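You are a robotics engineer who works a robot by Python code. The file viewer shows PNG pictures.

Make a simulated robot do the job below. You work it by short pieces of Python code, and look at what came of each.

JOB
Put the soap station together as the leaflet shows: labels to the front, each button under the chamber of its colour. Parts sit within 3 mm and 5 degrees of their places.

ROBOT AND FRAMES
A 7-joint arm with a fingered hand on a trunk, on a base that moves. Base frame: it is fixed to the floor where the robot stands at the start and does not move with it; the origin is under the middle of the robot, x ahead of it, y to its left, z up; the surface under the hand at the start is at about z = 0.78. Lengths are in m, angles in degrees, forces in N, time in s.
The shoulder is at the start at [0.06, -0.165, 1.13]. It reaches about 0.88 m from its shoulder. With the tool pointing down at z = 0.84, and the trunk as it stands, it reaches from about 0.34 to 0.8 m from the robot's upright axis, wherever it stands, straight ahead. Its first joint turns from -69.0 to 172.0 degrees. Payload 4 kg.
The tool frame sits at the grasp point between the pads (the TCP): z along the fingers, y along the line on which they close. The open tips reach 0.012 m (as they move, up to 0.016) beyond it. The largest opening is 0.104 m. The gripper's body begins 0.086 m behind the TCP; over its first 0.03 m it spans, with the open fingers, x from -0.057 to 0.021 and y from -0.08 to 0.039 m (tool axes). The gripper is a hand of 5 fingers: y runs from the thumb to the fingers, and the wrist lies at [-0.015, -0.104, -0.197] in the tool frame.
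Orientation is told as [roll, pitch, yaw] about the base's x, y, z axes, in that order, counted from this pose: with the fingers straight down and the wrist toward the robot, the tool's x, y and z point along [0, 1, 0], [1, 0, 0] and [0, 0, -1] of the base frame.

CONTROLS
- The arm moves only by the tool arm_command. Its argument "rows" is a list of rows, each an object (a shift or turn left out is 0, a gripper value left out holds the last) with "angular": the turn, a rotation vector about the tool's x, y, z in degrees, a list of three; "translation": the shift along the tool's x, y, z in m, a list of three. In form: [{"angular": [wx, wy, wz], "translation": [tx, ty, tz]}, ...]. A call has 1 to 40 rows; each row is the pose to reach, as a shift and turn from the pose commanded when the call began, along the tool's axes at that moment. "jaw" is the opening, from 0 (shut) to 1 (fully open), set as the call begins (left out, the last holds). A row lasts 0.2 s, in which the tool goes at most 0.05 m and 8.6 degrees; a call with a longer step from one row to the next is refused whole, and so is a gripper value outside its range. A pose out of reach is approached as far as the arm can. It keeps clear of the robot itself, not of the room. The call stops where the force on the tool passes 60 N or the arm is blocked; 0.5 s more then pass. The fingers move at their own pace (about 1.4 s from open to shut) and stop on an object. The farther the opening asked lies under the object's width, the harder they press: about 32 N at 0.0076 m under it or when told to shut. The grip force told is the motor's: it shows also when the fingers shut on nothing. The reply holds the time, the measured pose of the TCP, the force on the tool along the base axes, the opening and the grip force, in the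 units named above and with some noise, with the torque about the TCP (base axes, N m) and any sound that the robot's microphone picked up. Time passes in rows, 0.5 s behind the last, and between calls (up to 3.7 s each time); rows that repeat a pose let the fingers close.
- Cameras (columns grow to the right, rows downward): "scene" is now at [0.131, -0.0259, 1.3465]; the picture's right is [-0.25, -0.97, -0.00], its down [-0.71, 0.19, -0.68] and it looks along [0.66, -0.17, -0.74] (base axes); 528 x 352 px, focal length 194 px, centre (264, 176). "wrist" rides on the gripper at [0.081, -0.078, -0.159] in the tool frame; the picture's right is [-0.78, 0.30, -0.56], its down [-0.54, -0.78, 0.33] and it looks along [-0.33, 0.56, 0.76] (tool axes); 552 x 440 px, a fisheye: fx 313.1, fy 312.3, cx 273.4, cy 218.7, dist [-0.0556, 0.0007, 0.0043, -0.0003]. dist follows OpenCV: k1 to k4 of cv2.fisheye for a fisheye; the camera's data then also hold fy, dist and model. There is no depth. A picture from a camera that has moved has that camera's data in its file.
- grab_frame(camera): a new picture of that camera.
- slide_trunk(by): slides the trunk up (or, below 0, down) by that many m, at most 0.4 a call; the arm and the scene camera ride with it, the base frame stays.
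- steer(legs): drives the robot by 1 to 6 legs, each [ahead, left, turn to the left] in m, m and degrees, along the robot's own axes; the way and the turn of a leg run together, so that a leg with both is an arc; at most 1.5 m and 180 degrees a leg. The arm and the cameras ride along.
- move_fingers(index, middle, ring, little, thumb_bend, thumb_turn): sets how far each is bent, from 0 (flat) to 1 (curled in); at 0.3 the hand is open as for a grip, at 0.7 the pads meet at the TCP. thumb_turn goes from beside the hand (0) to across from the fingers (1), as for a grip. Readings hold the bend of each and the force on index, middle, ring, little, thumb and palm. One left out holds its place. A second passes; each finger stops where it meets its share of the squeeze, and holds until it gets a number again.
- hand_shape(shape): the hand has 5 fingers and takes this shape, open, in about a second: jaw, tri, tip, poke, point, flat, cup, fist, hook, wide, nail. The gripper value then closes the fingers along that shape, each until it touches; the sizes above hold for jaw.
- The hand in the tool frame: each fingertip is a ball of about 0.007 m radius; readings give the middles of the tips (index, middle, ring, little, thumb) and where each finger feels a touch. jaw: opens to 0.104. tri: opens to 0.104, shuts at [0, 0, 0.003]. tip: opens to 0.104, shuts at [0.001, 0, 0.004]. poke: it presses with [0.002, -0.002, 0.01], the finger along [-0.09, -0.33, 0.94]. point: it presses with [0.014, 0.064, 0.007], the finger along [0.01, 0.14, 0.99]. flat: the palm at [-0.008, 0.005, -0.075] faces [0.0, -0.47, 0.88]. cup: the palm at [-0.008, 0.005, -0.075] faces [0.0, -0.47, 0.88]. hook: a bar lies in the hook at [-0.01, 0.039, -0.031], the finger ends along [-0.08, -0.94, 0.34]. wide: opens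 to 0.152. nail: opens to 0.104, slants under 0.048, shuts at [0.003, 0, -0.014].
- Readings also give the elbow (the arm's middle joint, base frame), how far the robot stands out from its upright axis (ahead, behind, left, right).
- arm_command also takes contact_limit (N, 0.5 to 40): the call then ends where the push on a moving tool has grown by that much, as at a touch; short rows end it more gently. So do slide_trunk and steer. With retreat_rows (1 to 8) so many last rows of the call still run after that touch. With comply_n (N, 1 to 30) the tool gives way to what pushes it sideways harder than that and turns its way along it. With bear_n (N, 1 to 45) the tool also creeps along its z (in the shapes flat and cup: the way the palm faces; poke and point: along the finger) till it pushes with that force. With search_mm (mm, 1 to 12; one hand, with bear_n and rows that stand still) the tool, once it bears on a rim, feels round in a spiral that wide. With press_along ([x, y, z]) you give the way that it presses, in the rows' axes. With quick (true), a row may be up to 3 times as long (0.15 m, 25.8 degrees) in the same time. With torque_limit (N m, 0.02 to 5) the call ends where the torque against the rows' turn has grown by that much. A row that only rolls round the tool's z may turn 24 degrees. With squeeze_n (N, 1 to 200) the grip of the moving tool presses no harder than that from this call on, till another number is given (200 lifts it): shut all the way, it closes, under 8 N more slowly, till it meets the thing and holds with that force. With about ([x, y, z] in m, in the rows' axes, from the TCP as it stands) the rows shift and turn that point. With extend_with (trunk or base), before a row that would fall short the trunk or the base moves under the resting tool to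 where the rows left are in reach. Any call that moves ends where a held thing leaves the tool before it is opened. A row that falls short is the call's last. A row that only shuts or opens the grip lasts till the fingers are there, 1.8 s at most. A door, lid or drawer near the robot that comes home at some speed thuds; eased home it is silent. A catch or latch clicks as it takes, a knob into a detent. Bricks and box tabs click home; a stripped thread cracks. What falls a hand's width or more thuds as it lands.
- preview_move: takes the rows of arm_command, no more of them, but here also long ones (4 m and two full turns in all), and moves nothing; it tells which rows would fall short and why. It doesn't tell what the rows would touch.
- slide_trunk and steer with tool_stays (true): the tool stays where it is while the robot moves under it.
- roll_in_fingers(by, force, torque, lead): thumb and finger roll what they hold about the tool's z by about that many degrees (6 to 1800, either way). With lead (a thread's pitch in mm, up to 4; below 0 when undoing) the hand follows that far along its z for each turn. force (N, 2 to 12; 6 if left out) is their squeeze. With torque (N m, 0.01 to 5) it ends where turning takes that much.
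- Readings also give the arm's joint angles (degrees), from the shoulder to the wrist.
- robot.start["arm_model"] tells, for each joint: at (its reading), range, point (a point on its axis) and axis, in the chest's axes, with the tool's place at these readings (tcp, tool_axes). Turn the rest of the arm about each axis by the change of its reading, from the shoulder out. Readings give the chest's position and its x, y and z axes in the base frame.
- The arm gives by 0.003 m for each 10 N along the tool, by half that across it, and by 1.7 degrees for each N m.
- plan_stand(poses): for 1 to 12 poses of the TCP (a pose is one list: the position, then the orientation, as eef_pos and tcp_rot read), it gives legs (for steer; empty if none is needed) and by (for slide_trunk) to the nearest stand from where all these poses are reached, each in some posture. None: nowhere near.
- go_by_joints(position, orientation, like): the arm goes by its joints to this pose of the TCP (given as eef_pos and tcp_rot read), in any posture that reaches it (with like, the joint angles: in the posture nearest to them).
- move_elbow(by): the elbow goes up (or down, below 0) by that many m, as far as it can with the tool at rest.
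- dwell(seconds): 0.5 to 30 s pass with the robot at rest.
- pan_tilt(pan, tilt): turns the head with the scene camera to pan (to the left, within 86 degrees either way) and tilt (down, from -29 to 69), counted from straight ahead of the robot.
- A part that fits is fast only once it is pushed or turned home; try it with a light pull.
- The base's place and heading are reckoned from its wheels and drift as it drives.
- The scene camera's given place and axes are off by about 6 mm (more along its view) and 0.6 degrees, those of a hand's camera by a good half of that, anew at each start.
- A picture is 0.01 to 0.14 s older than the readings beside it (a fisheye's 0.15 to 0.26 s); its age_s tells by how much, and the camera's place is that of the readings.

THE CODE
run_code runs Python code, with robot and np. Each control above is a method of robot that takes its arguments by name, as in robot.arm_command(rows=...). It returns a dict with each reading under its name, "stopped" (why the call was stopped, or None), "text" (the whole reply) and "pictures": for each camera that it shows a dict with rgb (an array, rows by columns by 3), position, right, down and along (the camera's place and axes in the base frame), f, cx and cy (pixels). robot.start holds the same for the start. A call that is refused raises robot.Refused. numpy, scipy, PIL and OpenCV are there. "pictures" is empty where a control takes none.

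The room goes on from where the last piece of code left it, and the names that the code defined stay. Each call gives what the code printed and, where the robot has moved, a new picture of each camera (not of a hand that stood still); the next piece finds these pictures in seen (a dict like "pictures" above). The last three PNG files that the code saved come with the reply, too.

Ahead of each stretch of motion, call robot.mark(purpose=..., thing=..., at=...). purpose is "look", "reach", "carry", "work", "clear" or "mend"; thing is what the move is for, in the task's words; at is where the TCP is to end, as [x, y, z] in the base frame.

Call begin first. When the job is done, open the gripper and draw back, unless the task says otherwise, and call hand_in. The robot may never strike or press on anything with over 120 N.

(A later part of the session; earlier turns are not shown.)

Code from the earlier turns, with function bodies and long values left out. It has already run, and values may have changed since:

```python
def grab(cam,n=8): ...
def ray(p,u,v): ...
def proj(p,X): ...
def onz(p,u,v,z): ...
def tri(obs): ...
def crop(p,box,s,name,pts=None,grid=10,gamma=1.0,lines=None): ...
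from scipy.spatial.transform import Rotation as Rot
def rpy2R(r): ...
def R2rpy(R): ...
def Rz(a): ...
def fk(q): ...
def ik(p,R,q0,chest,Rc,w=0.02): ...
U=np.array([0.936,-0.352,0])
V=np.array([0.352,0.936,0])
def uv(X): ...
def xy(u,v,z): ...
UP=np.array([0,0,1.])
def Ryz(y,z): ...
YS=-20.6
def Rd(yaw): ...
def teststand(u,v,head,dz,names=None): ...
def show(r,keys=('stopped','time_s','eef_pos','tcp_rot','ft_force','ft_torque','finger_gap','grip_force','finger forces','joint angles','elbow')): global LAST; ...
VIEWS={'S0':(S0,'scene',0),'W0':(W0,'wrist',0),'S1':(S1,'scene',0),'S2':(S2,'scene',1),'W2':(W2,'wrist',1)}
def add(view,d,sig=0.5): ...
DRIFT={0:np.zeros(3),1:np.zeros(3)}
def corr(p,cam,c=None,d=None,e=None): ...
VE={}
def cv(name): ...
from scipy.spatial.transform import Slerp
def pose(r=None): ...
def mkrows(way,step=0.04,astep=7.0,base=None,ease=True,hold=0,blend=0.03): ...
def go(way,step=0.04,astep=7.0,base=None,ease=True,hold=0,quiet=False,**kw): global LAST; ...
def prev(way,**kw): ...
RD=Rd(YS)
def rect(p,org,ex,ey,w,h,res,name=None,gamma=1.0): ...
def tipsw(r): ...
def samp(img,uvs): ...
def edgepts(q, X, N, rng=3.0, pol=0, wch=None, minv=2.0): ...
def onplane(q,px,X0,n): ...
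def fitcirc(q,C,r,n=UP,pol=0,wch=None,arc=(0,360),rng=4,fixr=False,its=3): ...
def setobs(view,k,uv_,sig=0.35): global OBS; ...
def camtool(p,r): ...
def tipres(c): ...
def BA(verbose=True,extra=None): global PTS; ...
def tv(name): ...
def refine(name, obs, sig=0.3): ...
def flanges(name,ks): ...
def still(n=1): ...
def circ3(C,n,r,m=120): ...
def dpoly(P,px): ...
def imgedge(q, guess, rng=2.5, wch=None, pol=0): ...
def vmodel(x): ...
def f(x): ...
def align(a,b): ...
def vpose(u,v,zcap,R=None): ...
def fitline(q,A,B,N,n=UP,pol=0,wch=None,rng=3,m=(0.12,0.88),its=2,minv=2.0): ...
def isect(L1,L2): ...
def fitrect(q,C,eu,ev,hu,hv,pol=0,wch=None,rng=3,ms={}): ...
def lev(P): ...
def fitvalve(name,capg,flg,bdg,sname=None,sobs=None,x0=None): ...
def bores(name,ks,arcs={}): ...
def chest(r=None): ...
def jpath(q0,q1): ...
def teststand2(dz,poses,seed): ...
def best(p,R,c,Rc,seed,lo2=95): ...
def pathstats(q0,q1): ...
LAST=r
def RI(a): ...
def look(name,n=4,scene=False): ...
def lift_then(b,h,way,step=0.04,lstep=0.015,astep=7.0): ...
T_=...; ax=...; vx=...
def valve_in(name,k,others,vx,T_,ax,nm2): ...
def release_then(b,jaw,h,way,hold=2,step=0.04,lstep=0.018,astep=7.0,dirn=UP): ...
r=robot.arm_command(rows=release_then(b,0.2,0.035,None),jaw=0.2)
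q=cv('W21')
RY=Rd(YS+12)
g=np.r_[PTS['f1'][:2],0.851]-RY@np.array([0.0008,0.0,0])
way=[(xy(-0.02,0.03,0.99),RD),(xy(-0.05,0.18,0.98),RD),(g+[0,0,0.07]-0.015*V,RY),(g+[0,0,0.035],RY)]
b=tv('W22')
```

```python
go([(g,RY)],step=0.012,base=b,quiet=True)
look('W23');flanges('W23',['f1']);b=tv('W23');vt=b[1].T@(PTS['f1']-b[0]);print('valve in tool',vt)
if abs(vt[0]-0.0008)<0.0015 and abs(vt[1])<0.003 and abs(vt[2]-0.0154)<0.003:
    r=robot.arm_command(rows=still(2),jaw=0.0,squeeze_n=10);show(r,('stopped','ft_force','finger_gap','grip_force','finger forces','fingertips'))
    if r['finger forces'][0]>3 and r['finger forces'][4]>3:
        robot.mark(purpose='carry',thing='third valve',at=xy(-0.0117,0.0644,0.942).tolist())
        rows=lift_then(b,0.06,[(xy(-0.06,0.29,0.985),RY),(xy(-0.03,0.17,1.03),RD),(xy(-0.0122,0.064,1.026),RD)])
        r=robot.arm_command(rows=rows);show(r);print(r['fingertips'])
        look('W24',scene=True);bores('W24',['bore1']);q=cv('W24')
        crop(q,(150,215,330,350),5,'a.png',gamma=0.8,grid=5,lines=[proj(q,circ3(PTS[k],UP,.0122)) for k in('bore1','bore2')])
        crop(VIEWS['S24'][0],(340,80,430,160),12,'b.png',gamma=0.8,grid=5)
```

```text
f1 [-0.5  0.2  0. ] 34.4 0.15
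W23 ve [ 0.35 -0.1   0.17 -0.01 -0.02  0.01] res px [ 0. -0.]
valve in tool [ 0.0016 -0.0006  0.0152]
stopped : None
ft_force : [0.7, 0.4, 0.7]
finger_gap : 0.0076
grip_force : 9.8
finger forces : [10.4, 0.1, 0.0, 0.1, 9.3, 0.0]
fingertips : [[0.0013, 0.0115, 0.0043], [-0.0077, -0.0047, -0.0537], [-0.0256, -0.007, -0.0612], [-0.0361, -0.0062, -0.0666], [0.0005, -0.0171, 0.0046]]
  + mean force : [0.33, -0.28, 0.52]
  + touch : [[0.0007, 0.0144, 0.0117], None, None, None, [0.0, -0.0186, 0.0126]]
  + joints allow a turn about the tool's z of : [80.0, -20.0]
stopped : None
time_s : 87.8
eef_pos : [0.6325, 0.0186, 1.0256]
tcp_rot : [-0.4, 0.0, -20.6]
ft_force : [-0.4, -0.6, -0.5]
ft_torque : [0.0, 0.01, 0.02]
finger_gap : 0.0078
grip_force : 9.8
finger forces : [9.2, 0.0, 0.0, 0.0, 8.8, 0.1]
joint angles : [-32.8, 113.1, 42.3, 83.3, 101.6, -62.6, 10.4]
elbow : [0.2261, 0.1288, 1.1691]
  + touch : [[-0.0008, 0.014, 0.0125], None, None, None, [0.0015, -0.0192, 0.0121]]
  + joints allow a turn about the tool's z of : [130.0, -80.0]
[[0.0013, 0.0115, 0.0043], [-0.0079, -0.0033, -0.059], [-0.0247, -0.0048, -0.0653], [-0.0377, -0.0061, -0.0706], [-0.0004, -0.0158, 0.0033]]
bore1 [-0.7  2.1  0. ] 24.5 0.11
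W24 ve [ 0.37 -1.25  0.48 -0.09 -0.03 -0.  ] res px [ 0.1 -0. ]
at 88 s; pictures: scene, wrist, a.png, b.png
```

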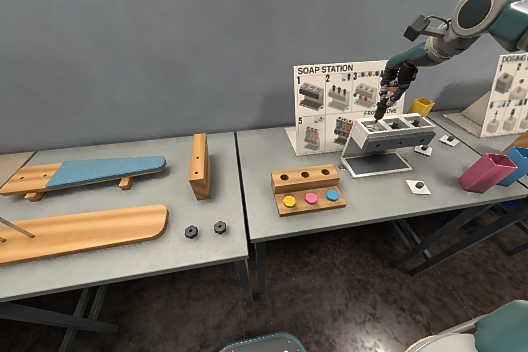

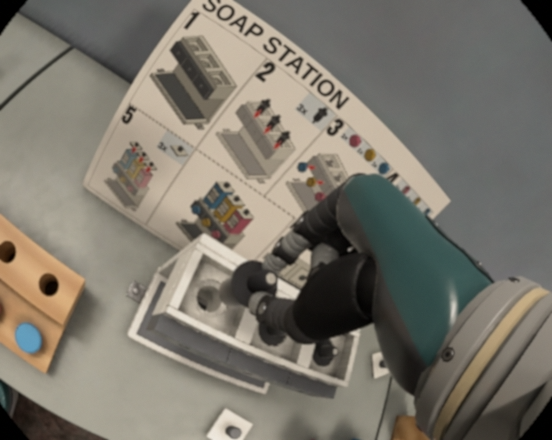

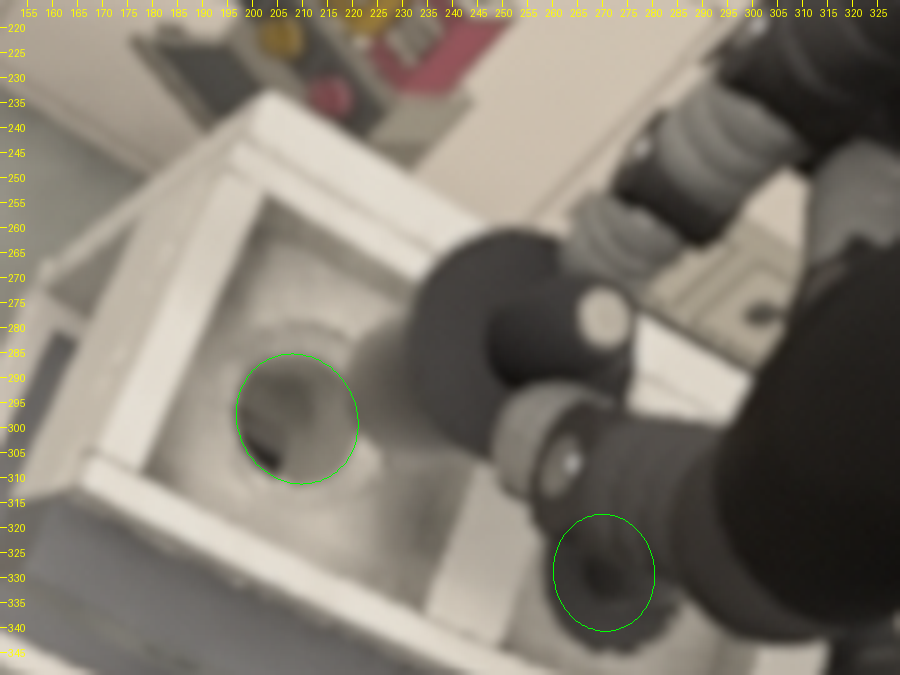

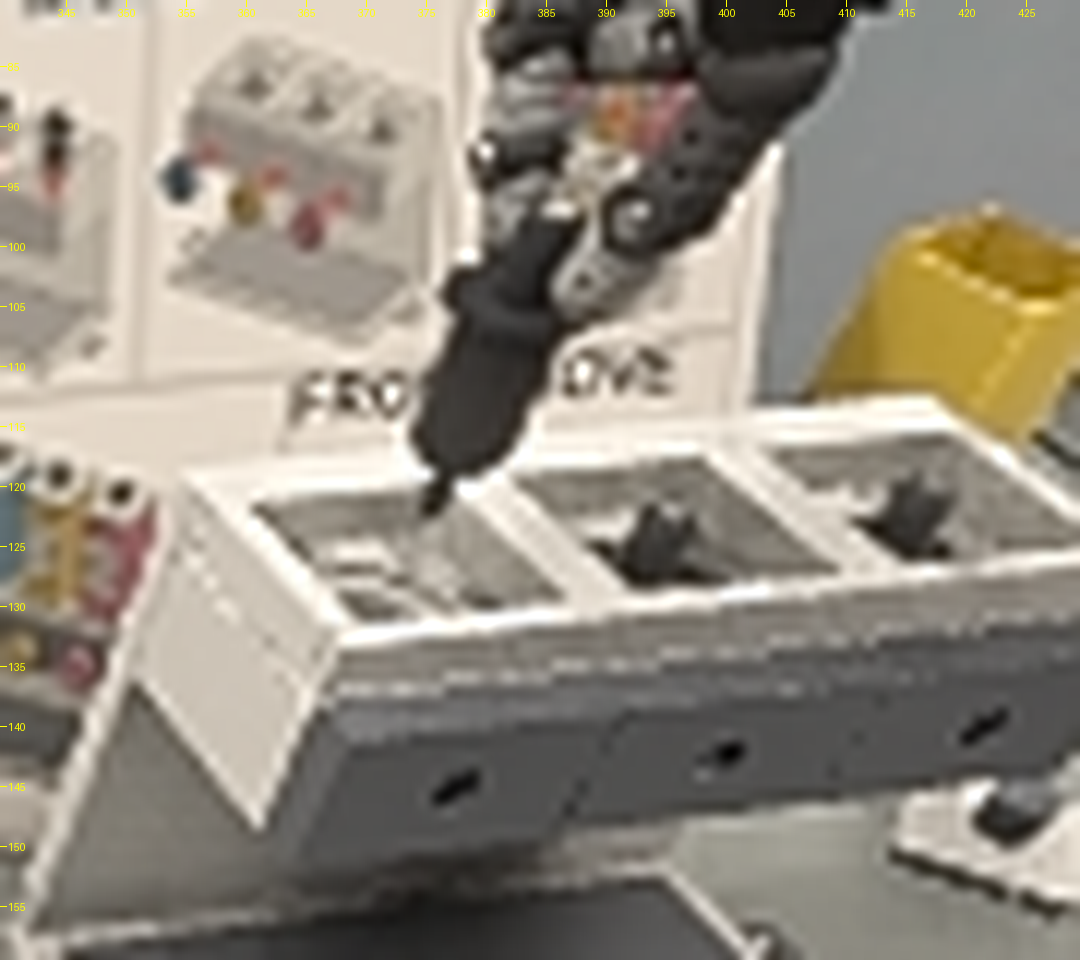

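```python
vx,T_,ax=fitvalve('W24',(270.3,278),[(250,260.2),(242,263),(235,269),(231.5,277),(231,285),(233.5,294),(238,301)],[(227,279),(222,282),(219,288),(219.5,295),(223,301),(229,304)],'S24',[(382,105),(375.4,121.7)],x0=np.array([2,0,-4.5,0,0,60,11,73,0,0.]))
print(uv(PTS['bore1']))
```

```text
cap px [270.2782 278.0962] fit [ 3.4 -1.6 -4.7 -2.2  0.4 57.  11.1 73.1 -0.3  0.3] res [-0.2  3.4  1.4 -0.2 -0.4 -0.2]
cap [-0.0143  0.0682  1.0304] bodyend [-0.0139  0.0656  0.9735] tip [-0.0137  0.0649  0.9574]
[-0.0117  0.0644  0.923 ]
at 88 s; pictures: a.png
```

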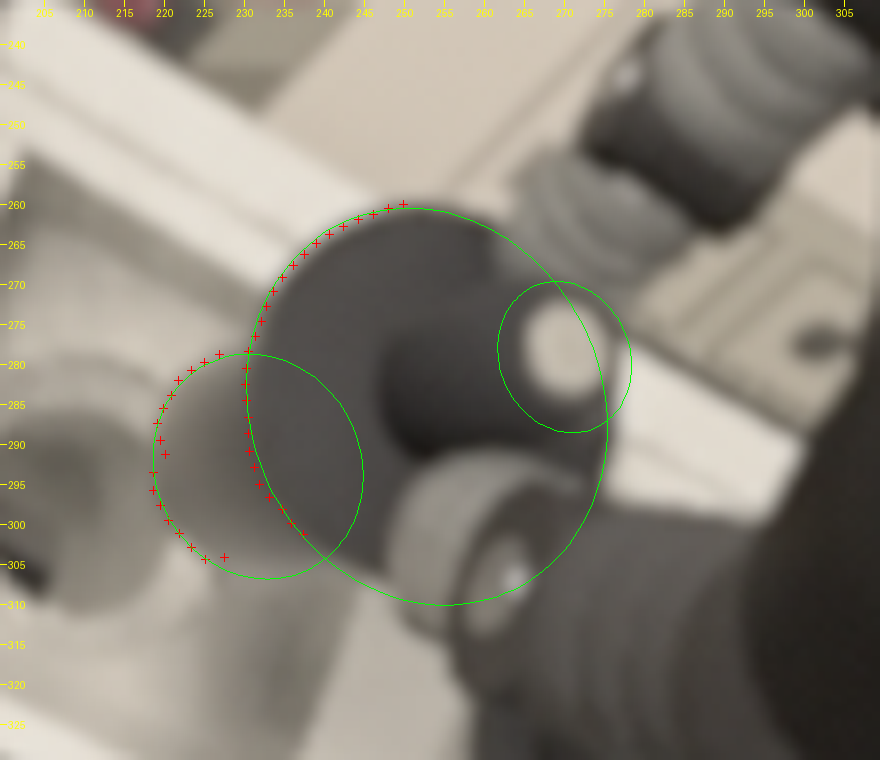

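```python
b=tv('W24');be=T_+ax*0.05;d=np.r_[PTS['bore1'][:2]-be[:2],0];print(d)
p1=b[0]+d+[0,0,0.992-T_[2]]
go([(p1,b[1])],step=0.015,base=b,quiet=True)
go([(p1+[0,0,-0.0485],b[1])],step=0.005,base=(p1,b[1]),contact_limit=3.5);print(LAST['fingertips'])
look('W25');q=cv('W25');b=tv('W25');print(uv(b[0]))
crop(q,(170,205,310,330),7,'b.png',gamma=0.8,grid=5,lines=[proj(q,circ3(PTS['bore1']+[0,0,.003],UP,.017))],pts=[proj(q,PTS['bore1']+[0,0,.0235]),proj(q,PTS['p1BL']),proj(q,PTS['topFL'])])
```

```text
[ 0.0015 -0.0022  0.    ]
stopped : None
time_s : 91.8
eef_pos : [0.6325, 0.0149, 0.9416]
tcp_rot : [-0.4, 0.0, -20.7]
ft_force : [0.0, -1.0, 1.4]
ft_torque : [-0.04, -0.01, -0.02]
finger_gap : 0.0078
grip_force : 9.2
finger forces : [10.9, 0.1, 0.0, 0.0, 10.2, 0.0]
joint angles : [-39.7, 108.9, 40.4, 88.3, 95.6, -53.4, 13.7]
elbow : [0.2171, 0.1182, 1.1394]
  + touch : [[0.0, 0.0143, 0.0116], None, None, None, [0.0023, -0.019, 0.0115]]
  + joints allow a turn about the tool's z of : [140.0, -80.0]
[[0.0013, 0.0115, 0.0043], [-0.0079, -0.0033, -0.059], [-0.0247, -0.0048, -0.0653], [-0.0377, -0.0061, -0.0706], [-0.0004, -0.0158, 0.0033]]
[-0.0094  0.0623  0.9413]
at 92 s; pictures: scene, wrist, b.png
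```

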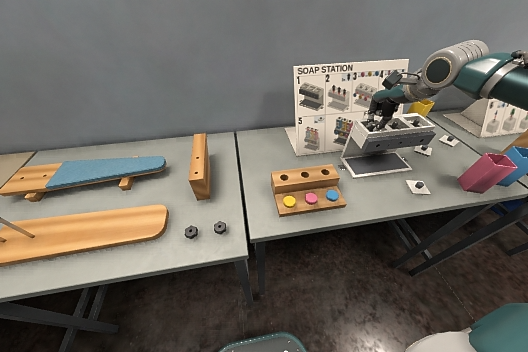

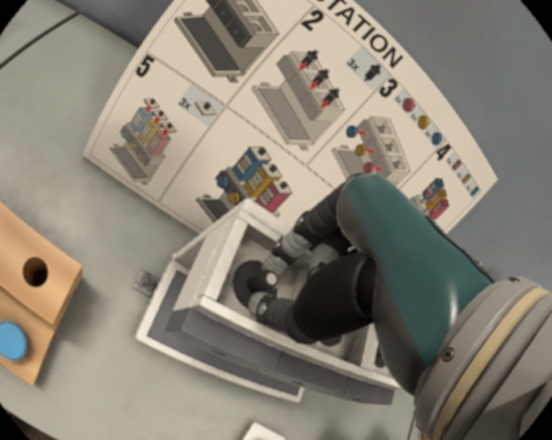

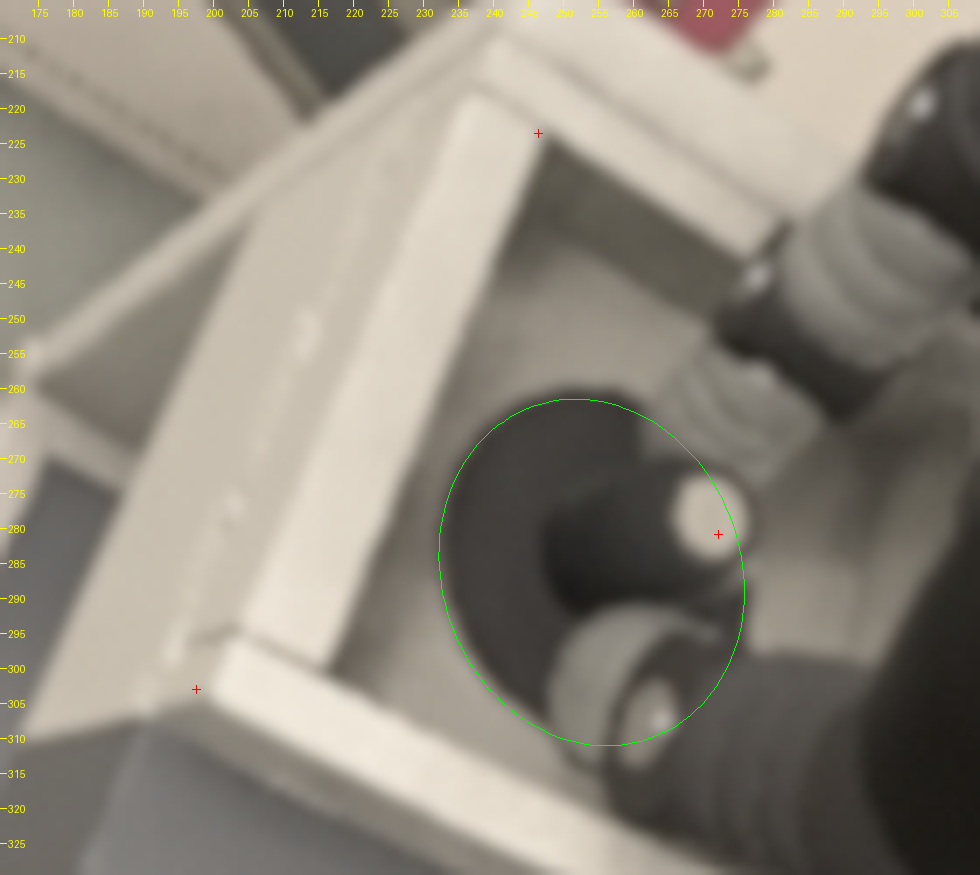

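```python
robot.mark(purpose='clear',thing='third valve',at=(b[0]+[0,0,0.035]).tolist())
r=robot.arm_command(rows=release_then(b,0.2,0.04,None),jaw=0.21);show(r,('stopped','eef_pos','ft_force','finger_gap'))
look('W26',scene=True);q=cv('W26')
C,r_,px,e=fitcirc(q,PTS['bore1']+[0,0,.003],0.0172,pol=1,rng=4);print(((C-PTS['bore1'])*1000).round(1),r_,e)
crop(q,(150,205,340,380),5,'a.png',gamma=0.8,grid=10,lines=[proj(q,circ3(PTS[k]+[0,0,.003],UP,.017)) for k in('bore1','bore2','bore3')],pts=[proj(q,PTS[k]+[0,0,.0235]) for k in('bore1','bore2','bore3')])
crop(VIEWS['W17'][0],(50,290,320,440),4,'b.png')
crop(VIEWS['S26'][0],(265,160,355,222),12,'c.png',grid=5)
```

```text
stopped : None
eef_pos : [0.634, 0.0181, 0.9809]
ft_force : [0.0, -0.1, -0.2]
finger_gap : 0.0236
  + joints allow a turn about the tool's z of : [140.0, -90.0]
[ 1.5 -0.3  3. ] 0.01740249444390602 0.0790802459893758
at 94 s; pictures: scene, wrist, a.png, b.png, c.png
```

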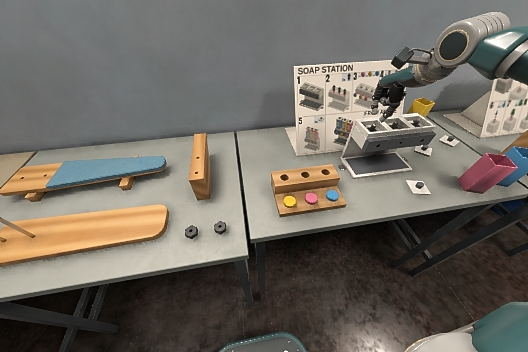

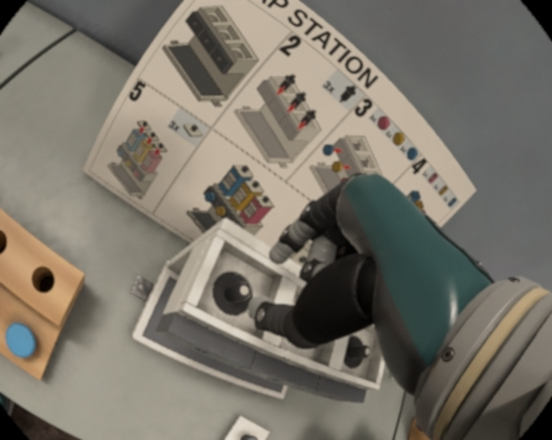

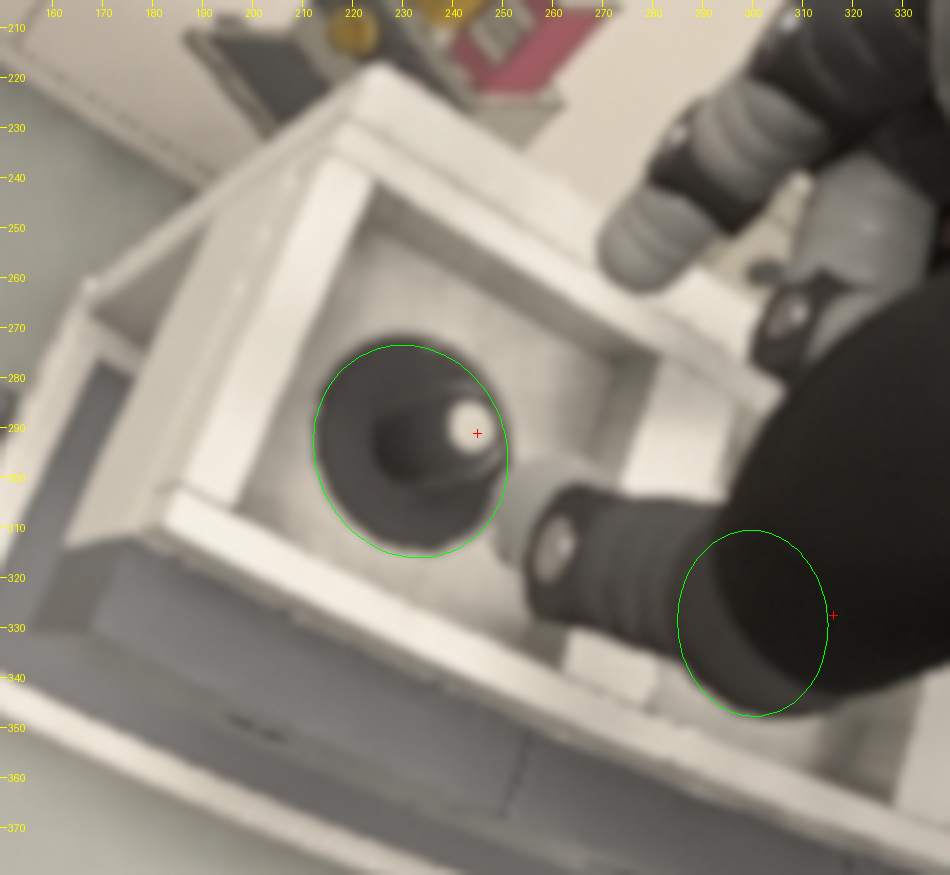

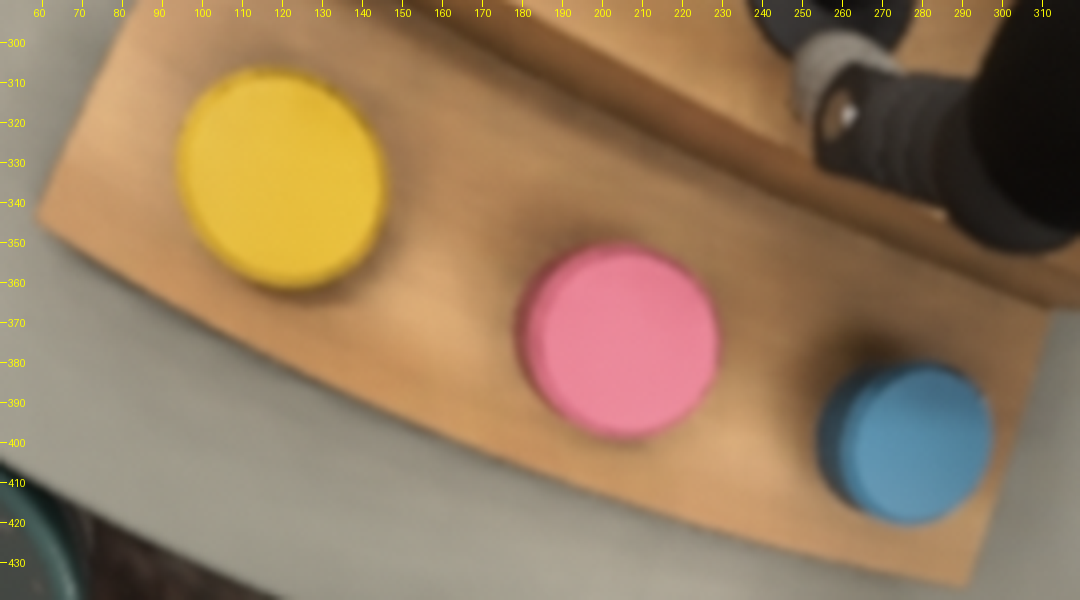

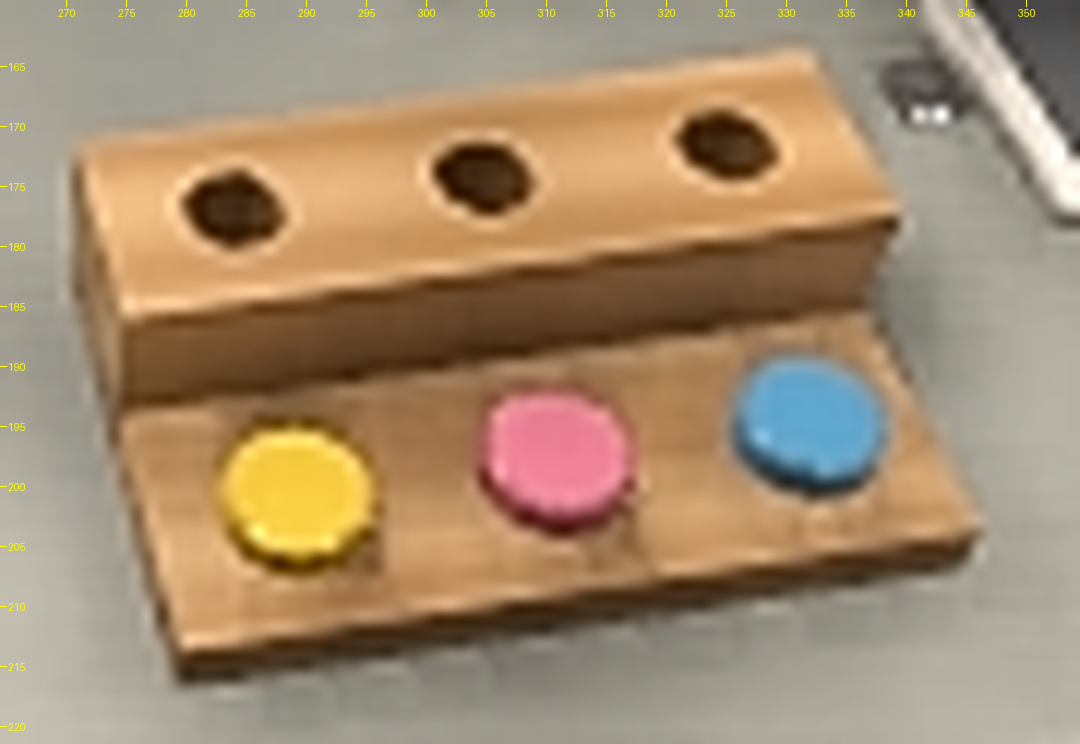

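```python
add('W17',{'rFL':(58.5,343.5),'rFR':(291.7,435.5)},0.7);add('W16',{'rFL':(53.5,330.5),'rFR':(239,416.5)},0.7);add('W4',{'rFL':(2.5,292),'rFR':(213.5,408)},1.0);add('W3',{'rFR':(57.5,273.5)},0.7);add('W2',{'rFR':(42,193.7)},0.7)
add('S26',{'rFL':(279.4,213.5),'rFR':(346.3,203.5),'by':(289.2,200),'bp':(311,197),'bb':(332.2,194.2),'hole1':(377.4,145),'hole2':(400,142),'hole3':(421.4,139.7)},0.45);add('S2',{'rFL':(204.7,242.3),'rFR':(272,231)},0.5)
add('W17',{'by':(120,333.7),'bp':(206,375.3),'bb':(279.3,401.3)},0.7);add('W16',{'by':(98.8,323.3),'bp':(163.3,357.8)},0.7)
BA(['f1','f2','by','bp','bb','rFL','rFR','bore1','bore2','bore3','hole1','hole2','hole3','p1BL','tiFL'],lev)
L=[]
for v,k,box in(('W17','bb',(245,370,310,430)),('W3','bb',(20,205,80,260)),('W17','bp',(170,340,240,410))):
    q=cv(v);crop(q,box,12,f'{v}{k}.png',grid=5,lines=[proj(q,circ3(PTS[k]-[0,0,t],UP,.017)) for t in(0,.008)])
```

```text
cal {'scene': array([ 7.1182,  2.9925,  6.1939, -0.1036,  0.21  , -0.1053]), 'wrist': array([-0.6402, -2.4792, -4.3453,  0.1471,  0.2214,  0.1599])} {0: array([2.6943, 2.7717, 0.0108]), 1: array([0., 0., 0.]), 2: array([-0.6952, -0.702 ,  0.0833])} 
sd [1.46 1.62 1.51 0.14 0.13 0.09 0.51 0.58 1.48 0.12 0.11 0.08 1.06 1.05
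 0.14 0.49 0.4  0.1 ] 
tips [-0.7 -0.8 -0.2 -1.8  0.9  0.8  1.1  1.3 -0.6 -0.   0.8  1.2 -0.6  0.3]
S0 rms 0.15 ve [ 0.11  0.22  0.07  0.04 -0.03  0.04] []
S1 rms 0.17 ve [ 0.05  0.08 -0.03  0.02  0.    0.01] []
S10 rms 0.15 ve [-0.01 -0.07  0.05 -0.02 -0.   -0.  ] []
S18 rms 0.29 ve [-0.06  0.04 -0.04  0.    0.01 -0.01] []
S2 rms 0.13 ve [-0.1  -0.15 -0.12 -0.02  0.03 -0.01] []
S26 rms 0.16 ve [-0.15 -0.05 -0.06  0.    0.02 -0.03] []
W0 rms 0.23 ve [-0.16 -0.3  -0.11 -0.04  0.02 -0.01] []
W10 rms 0.17 ve [ 1.09  1.93  0.44  0.11 -0.1   0.02] []
W11 rms 0.18 ve [ 0.02  0.09  0.27  0.01 -0.01  0.  ] []
W12 rms 0.09 ve [-0.34  0.05  0.02  0.01  0.02  0.  ] []
W13 rms 0.03 ve [-0.08 -0.21 -0.09 -0.01  0.01 -0.01] []
W14 rms 0.14 ve [-0.04 -0.68 -0.2  -0.05  0.01 -0.02] []
W16 rms 0.28 ve [ 0.19 -0.    0.17 -0.01 -0.01  0.02] []
W17 rms 0.31 ve [ 0.19  0.6  -0.23  0.04 -0.02  0.02] []
W18 rms 0.22 ve [-0.41 -0.52 -0.19 -0.04  0.04 -0.01] []
W19 rms 0.03 ve [-0.16 -0.11 -0.03 -0.01  0.01 -0.  ] []
W2 rms 0.22 ve [ 0.12  0.03  0.24 -0.02 -0.02  0.03] []
W20 rms 0.14 ve [-0.    1.25 -0.19  0.05  0.    0.02] []
W21 rms 0.09 ve [ 0.08  0.52 -0.07  0.03 -0.    0.01] []
W22 rms 0.11 ve [-0.44 -0.41  0.04 -0.03  0.03 -0.02] []
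W23 rms 0.07 ve [ 0.34 -0.19  0.23 -0.02 -0.02  0.01] []
W24 rms 0.21 ve [ 0.4  -0.88  0.37 -0.08 -0.04  0.  ] []
W3 rms 0.23 ve [-0.3  -0.18 -0.28  0.03  0.03 -0.03] []
W4 rms 0.34 ve [ 1.12  0.02  0.56  0.   -0.07 -0.02] []
W5 rms 0.09 ve [-0.28 -0.95  0.06 -0.05  0.02 -0.04] []
W7 rms 0.1 ve [-1.45  0.45 -0.58  0.03  0.07  0.  ] []
W8 rms 0.17 ve [ 0.07  0.35 -0.38  0.02  0.01  0.01] []
W9 rms 0.03 ve [ 0.22 -0.02  0.08 -0.   -0.02  0.  ] []
bb [0.5615 0.2024 0.8098] [-0.1426  0.2129  0.8098] [0.7 0.9 1.4]
bore1 [0.6315 0.0184 0.9242] [-0.0122  0.0653  0.9242] [0.7 0.9 1.4]
bore2 [ 0.6068 -0.049   0.9242] [-0.0117 -0.0065  0.9242] [0.7 0.9 1.4]
bore3 [ 0.5817 -0.1163  0.9242] [-0.0115 -0.0783  0.9242] [0.9 1.  1.4]
bp [0.5838 0.2628 0.8098] [-0.1429  0.2772  0.8098] [0.7 0.9 1.5]
by [0.6061 0.3233 0.8098] [-0.1433  0.3417  0.8098] [0.8 0.9 1.5]
f1 [0.6716 0.2994 0.8367] [-0.0736  0.3424  0.8367] [0.8 0.8 1.4]
f2 [0.6492 0.2385 0.8365] [-0.0732  0.2775  0.8365] [0.7 0.9 1.4]
hole1 [0.5849 0.036  0.9093] [-0.0621  0.0653  0.9093] [0.8 1.  1.5]
hole2 [ 0.5598 -0.0318  0.9094] [-0.0617 -0.007   0.9094] [0.9 1.  1.5]
hole3 [ 0.5347 -0.0994  0.9094] [-0.0614 -0.079   0.9094] [0.9 1.1 1.5]
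p1BL [0.667  0.0353 0.9436] [0.015  0.0936 0.9436] [1.  0.9 1.5]
rFL [0.5913 0.3662 0.7944] [-0.1723  0.3766  0.7944] [0.9 1.  2.2]
rFR [0.5219 0.1788 0.7953] [-0.1713  0.1768  0.7953] [0.8 1.  1.6]
tiFL [0.5941 0.0615 0.7897] [-0.0624  0.0925  0.7897] [1.2 1.  2.2]
at 94 s; pictures: W17bb.png, W3bb.png, W17bp.png
```

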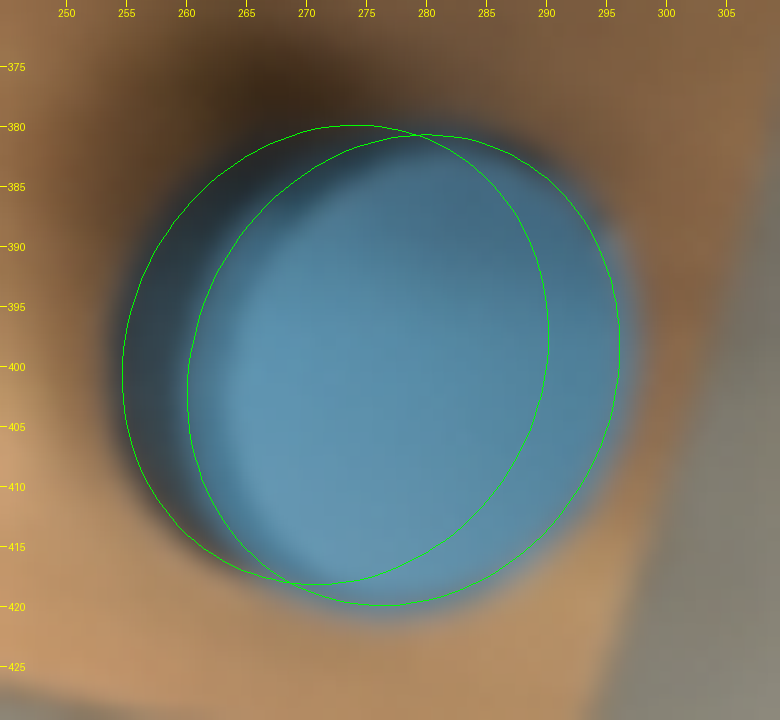

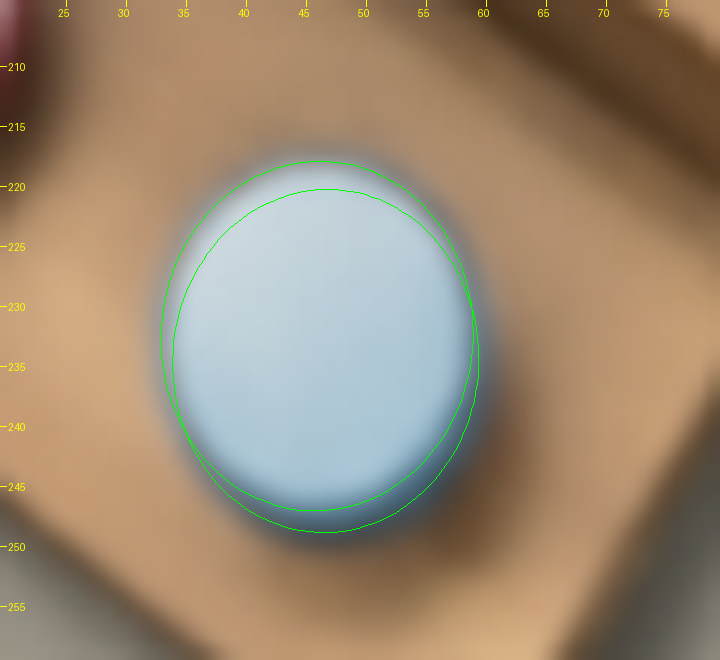

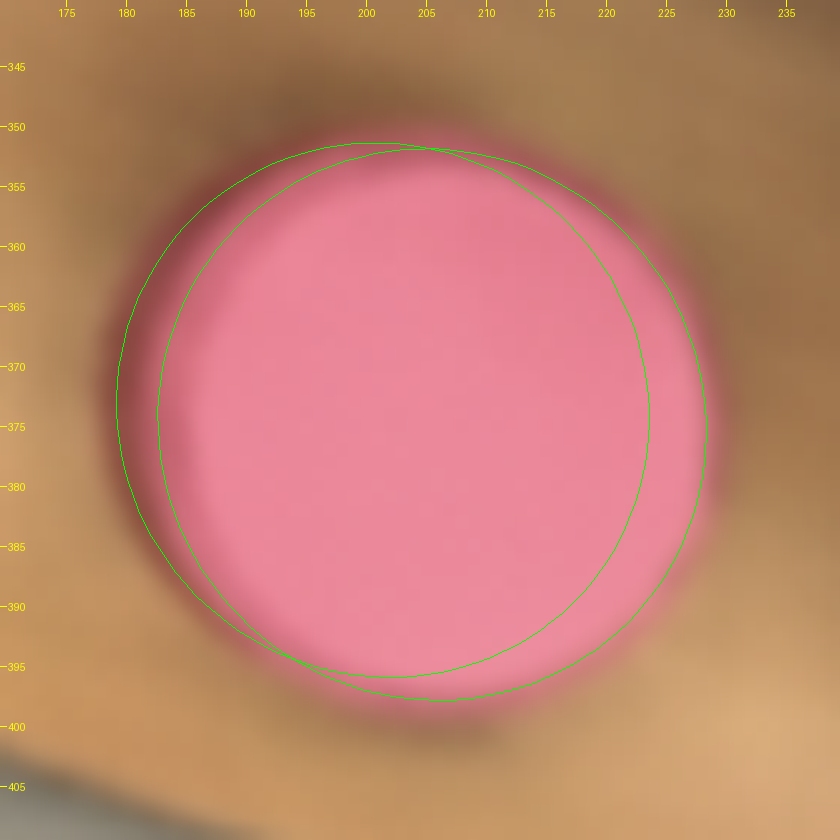

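```python
b=tv('W26')
RB=Rd(YS+85)
def bpick(k,z=0.8097): return np.r_[PTS[k][:2],z]-RB@np.array([0,0.0008,0])
def pv(way,base,step=0.12,astep=25):
    rows=mkrows(way,step,astep,base=base,ease=False);print(len(rows),robot.preview_move(rows=rows)['text'].split('\n')[0])
for roll in (35,55):
  for k,h in(('bb','hole1'),('by','hole2'),('bp','hole3')):
    g=bpick(k);H=PTS[h]
    pv([(xy(-0.08,0.17,0.97),Rd(YS+45)),(g+[0,0,0.06],RB),(g,RB),(g+[0,0,0.05],RB),(xy(-0.17,0.15,0.91),Rot.from_rotvec(-V*np.radians(50)).as_matrix()@Rd(YS+100)),(H-0.07*U,RI(roll)),(H-0.01*U,RI(roll))],b)
ch,Rc=chest();q=np.array(LAST['joint angles'])
for nm,(p,R) in [('mid',(xy(-0.08,0.17,0.97),Rd(YS+45))),('pick',(bpick('bb'),RB)),('picky',(bpick('by'),RB)),('m',(xy(-0.17,0.15,0.91),Rot.from_rotvec(-V*np.radians(50)).as_matrix()@Rd(YS+100))),('pre',(PTS['hole1']-0.07*U,RI(45))),('in3',(PTS['hole3']-0.01*U,RI(45)))]:
    q,e,m,P=best(p,R,ch,Rc,q);print(nm,q.round(),round(e,1),round(m),uv(P[3]).round(2),uv(P[5]).round(2))
```

```text
9 every row is in reach
9 every row is in reach
9 would fall short: row 9 (row 9: joint 7 at its end (1 is at the shoulder); short by 0.026 m and 4.0 degrees; another posture of the arm reaches the last pose; with extend_with the robot looks for a place from which the rows are in reach)
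10 every row is in reach
10 would fall short: row 10 (row 10: joint 7 at its end (1 is at the shoulder); short by 0.019 m and 3.0 degrees; another posture of the arm reaches the last pose; with extend_with the robot looks for a place from which the rows are in reach)
10 would fall short: row 10 (row 10: joint 7 at its end (1 is at the shoulder); short by 0.066 m and 10.0 degrees; another posture of the arm reaches the last pose; with extend_with the robot looks for a place from which the rows are in reach)
mid [-17. 117.  14.  97. 139. -52. -41.] 0.0 22 [-0.46  0.03  1.2 ] [-0.14  0.09  1.17]
pick [-42. 113.  20. 101. 145. -54. -87.] 0.0 18 [-0.41  0.02  1.14] [-0.14  0.11  1.01]
picky [-53. 124.  33. 112. 140. -38. -68.] 0.0 13 [-0.35  0.06  1.16] [-0.14  0.24  1.01]
m [  68.  111.  -72.  121.  138.  -44. -126.] 0.0 16 [-0.62  0.01  1.1 ] [-0.3   0.05  1.06]
pre [ 140.  126. -126.  116.  106.  -54. -168.] 0.0 4 [-0.63  0.05  0.9 ] [-0.33  0.    0.99]
in3 [ 170.  120. -139.   86.  100.  -69. -172.] 30.0 0 [-0.53  0.03  0.9 ] [-0.27 -0.11  1.01]
at 94 s; pictures: scene, wrist
```

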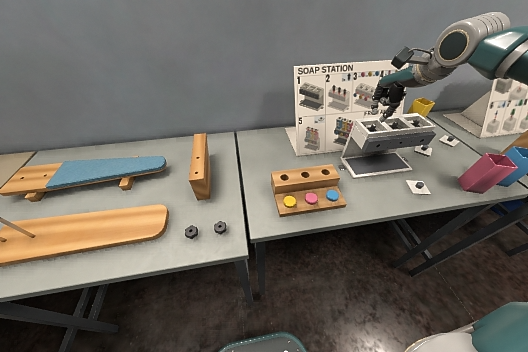

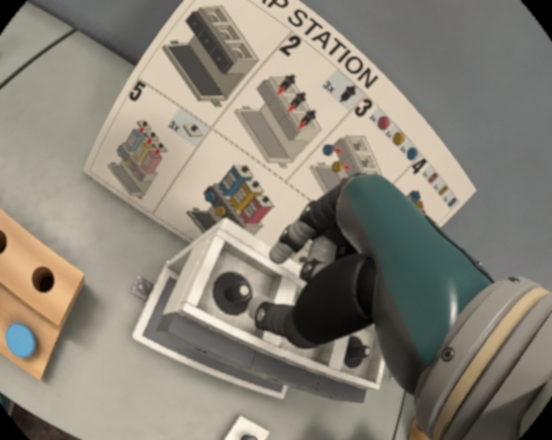

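```python
def slerpR(A,B,t): return Slerp([0,1],Rot.from_matrix([A,B]))(t).as_matrix()
for yaw in (75,90):
 RB=Rd(YS+yaw)
 for roll in (10,20,28):
  out=[]
  for k,h in(('bb','hole1'),('by','hole2'),('bp','hole3')):
    g=bpick(k);H=PTS[h]
    way=[(xy(-0.08,0.17,0.97),Rd(YS+45)),(g+[0,0,0.06],RB),(g,RB),(g+[0,0,0.05],RB),(xy(-0.16,0.14,0.90),slerpR(RB,RI(roll),0.55)),(H-0.08*U,RI(roll)),(H-0.005*U,RI(roll))]
    rows=mkrows(way,0.045,9,base=b,ease=False);out.append((len(rows),robot.preview_move(rows=rows)['text'].split('\n')[0][:110]))
  print(yaw,roll,out)
```

```text
75 10 [(23, 'every row is in reach'), (25, 'every row is in reach'), (24, 'every row is in reach')]
75 20 [(24, 'every row is in reach'), (25, 'every row is in reach'), (24, 'every row is in reach')]
75 28 [(24, 'every row is in reach'), (25, 'every row is in reach'), (24, 'would fall short: row 23, 24 (row 23: joint 7 at its end (1 is at the shoulder); short by 0.011 m and 1.0 degr')]
90 10 [(25, 'every row is in reach'), (25, 'every row is in reach'), (25, 'every row is in reach')]
90 20 [(25, 'every row is in reach'), (25, 'every row is in reach'), (25, 'every row is in reach')]
90 28 [(25, 'every row is in reach'), (25, 'every row is in reach'), (25, 'would fall short: row 24, 25 (row 24: joint 7 at its end (1 is at the shoulder); short by 0.012 m and 1.0 degr')]
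at 94 s; pictures: scene, wrist
```

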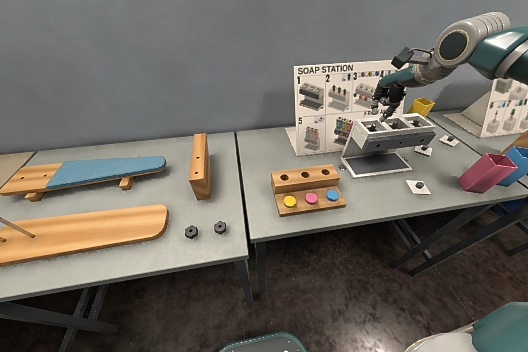

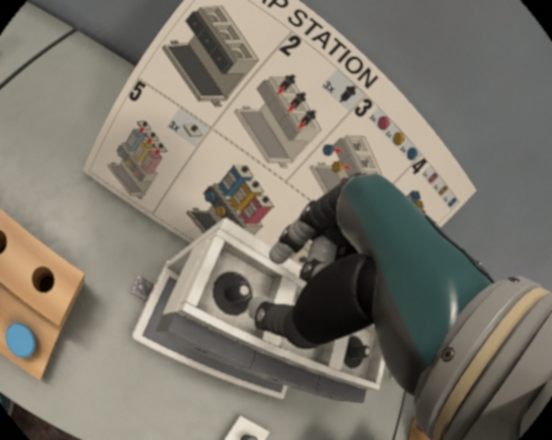

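```python
RB=Rd(YS+80);g=bpick('bb')
robot.mark(purpose='reach',thing='blue button',at=g.tolist())
r=robot.hand_shape(shape='tri');LAST=r
go([(xy(-0.075,0.165,0.975),Rd(YS+40)),(g+[0,0,0.085],Rd(YS+72)),(g+[0,0,0.04],RB)],base=b,jaw=0.48,astep=7.5);print(LAST['fingertips'])
look('W27',scene=True);q=cv('W27')
crop(q,(130,190,340,380),5,'a.png',gamma=0.8,grid=10,lines=[proj(q,circ3(PTS[k]-[0,0,t],UP,.018)) for k in('bb','bp','by') for t in(0.001,0.009)])
```

```text
stopped : None
time_s : 98.1
eef_pos : [0.5618, 0.2009, 0.8495]
tcp_rot : [0.1, 0.0, 59.5]
ft_force : [0.0, -0.2, -1.4]
ft_torque : [0.01, 0.01, 0.01]
finger_gap : 0.0497
grip_force : 0.2
finger forces : [0.0, 0.0, 0.0, 0.0, 0.1, 0.0]
joint angles : [-49.6, 103.2, 42.3, 103.9, 130.8, -62.7, -68.2]
elbow : [0.2028, 0.1124, 1.1001]
  + joints allow a turn about the tool's z of : [210.0, -130.0]
[[0.0077, 0.0322, 0.0035], [-0.0085, 0.032, 0.0043], [-0.0253, -0.0081, -0.0545], [-0.0356, -0.0086, -0.0617], [0.0006, -0.033, 0.0034]]
at 98 s; pictures: scene, wrist, a.png
```

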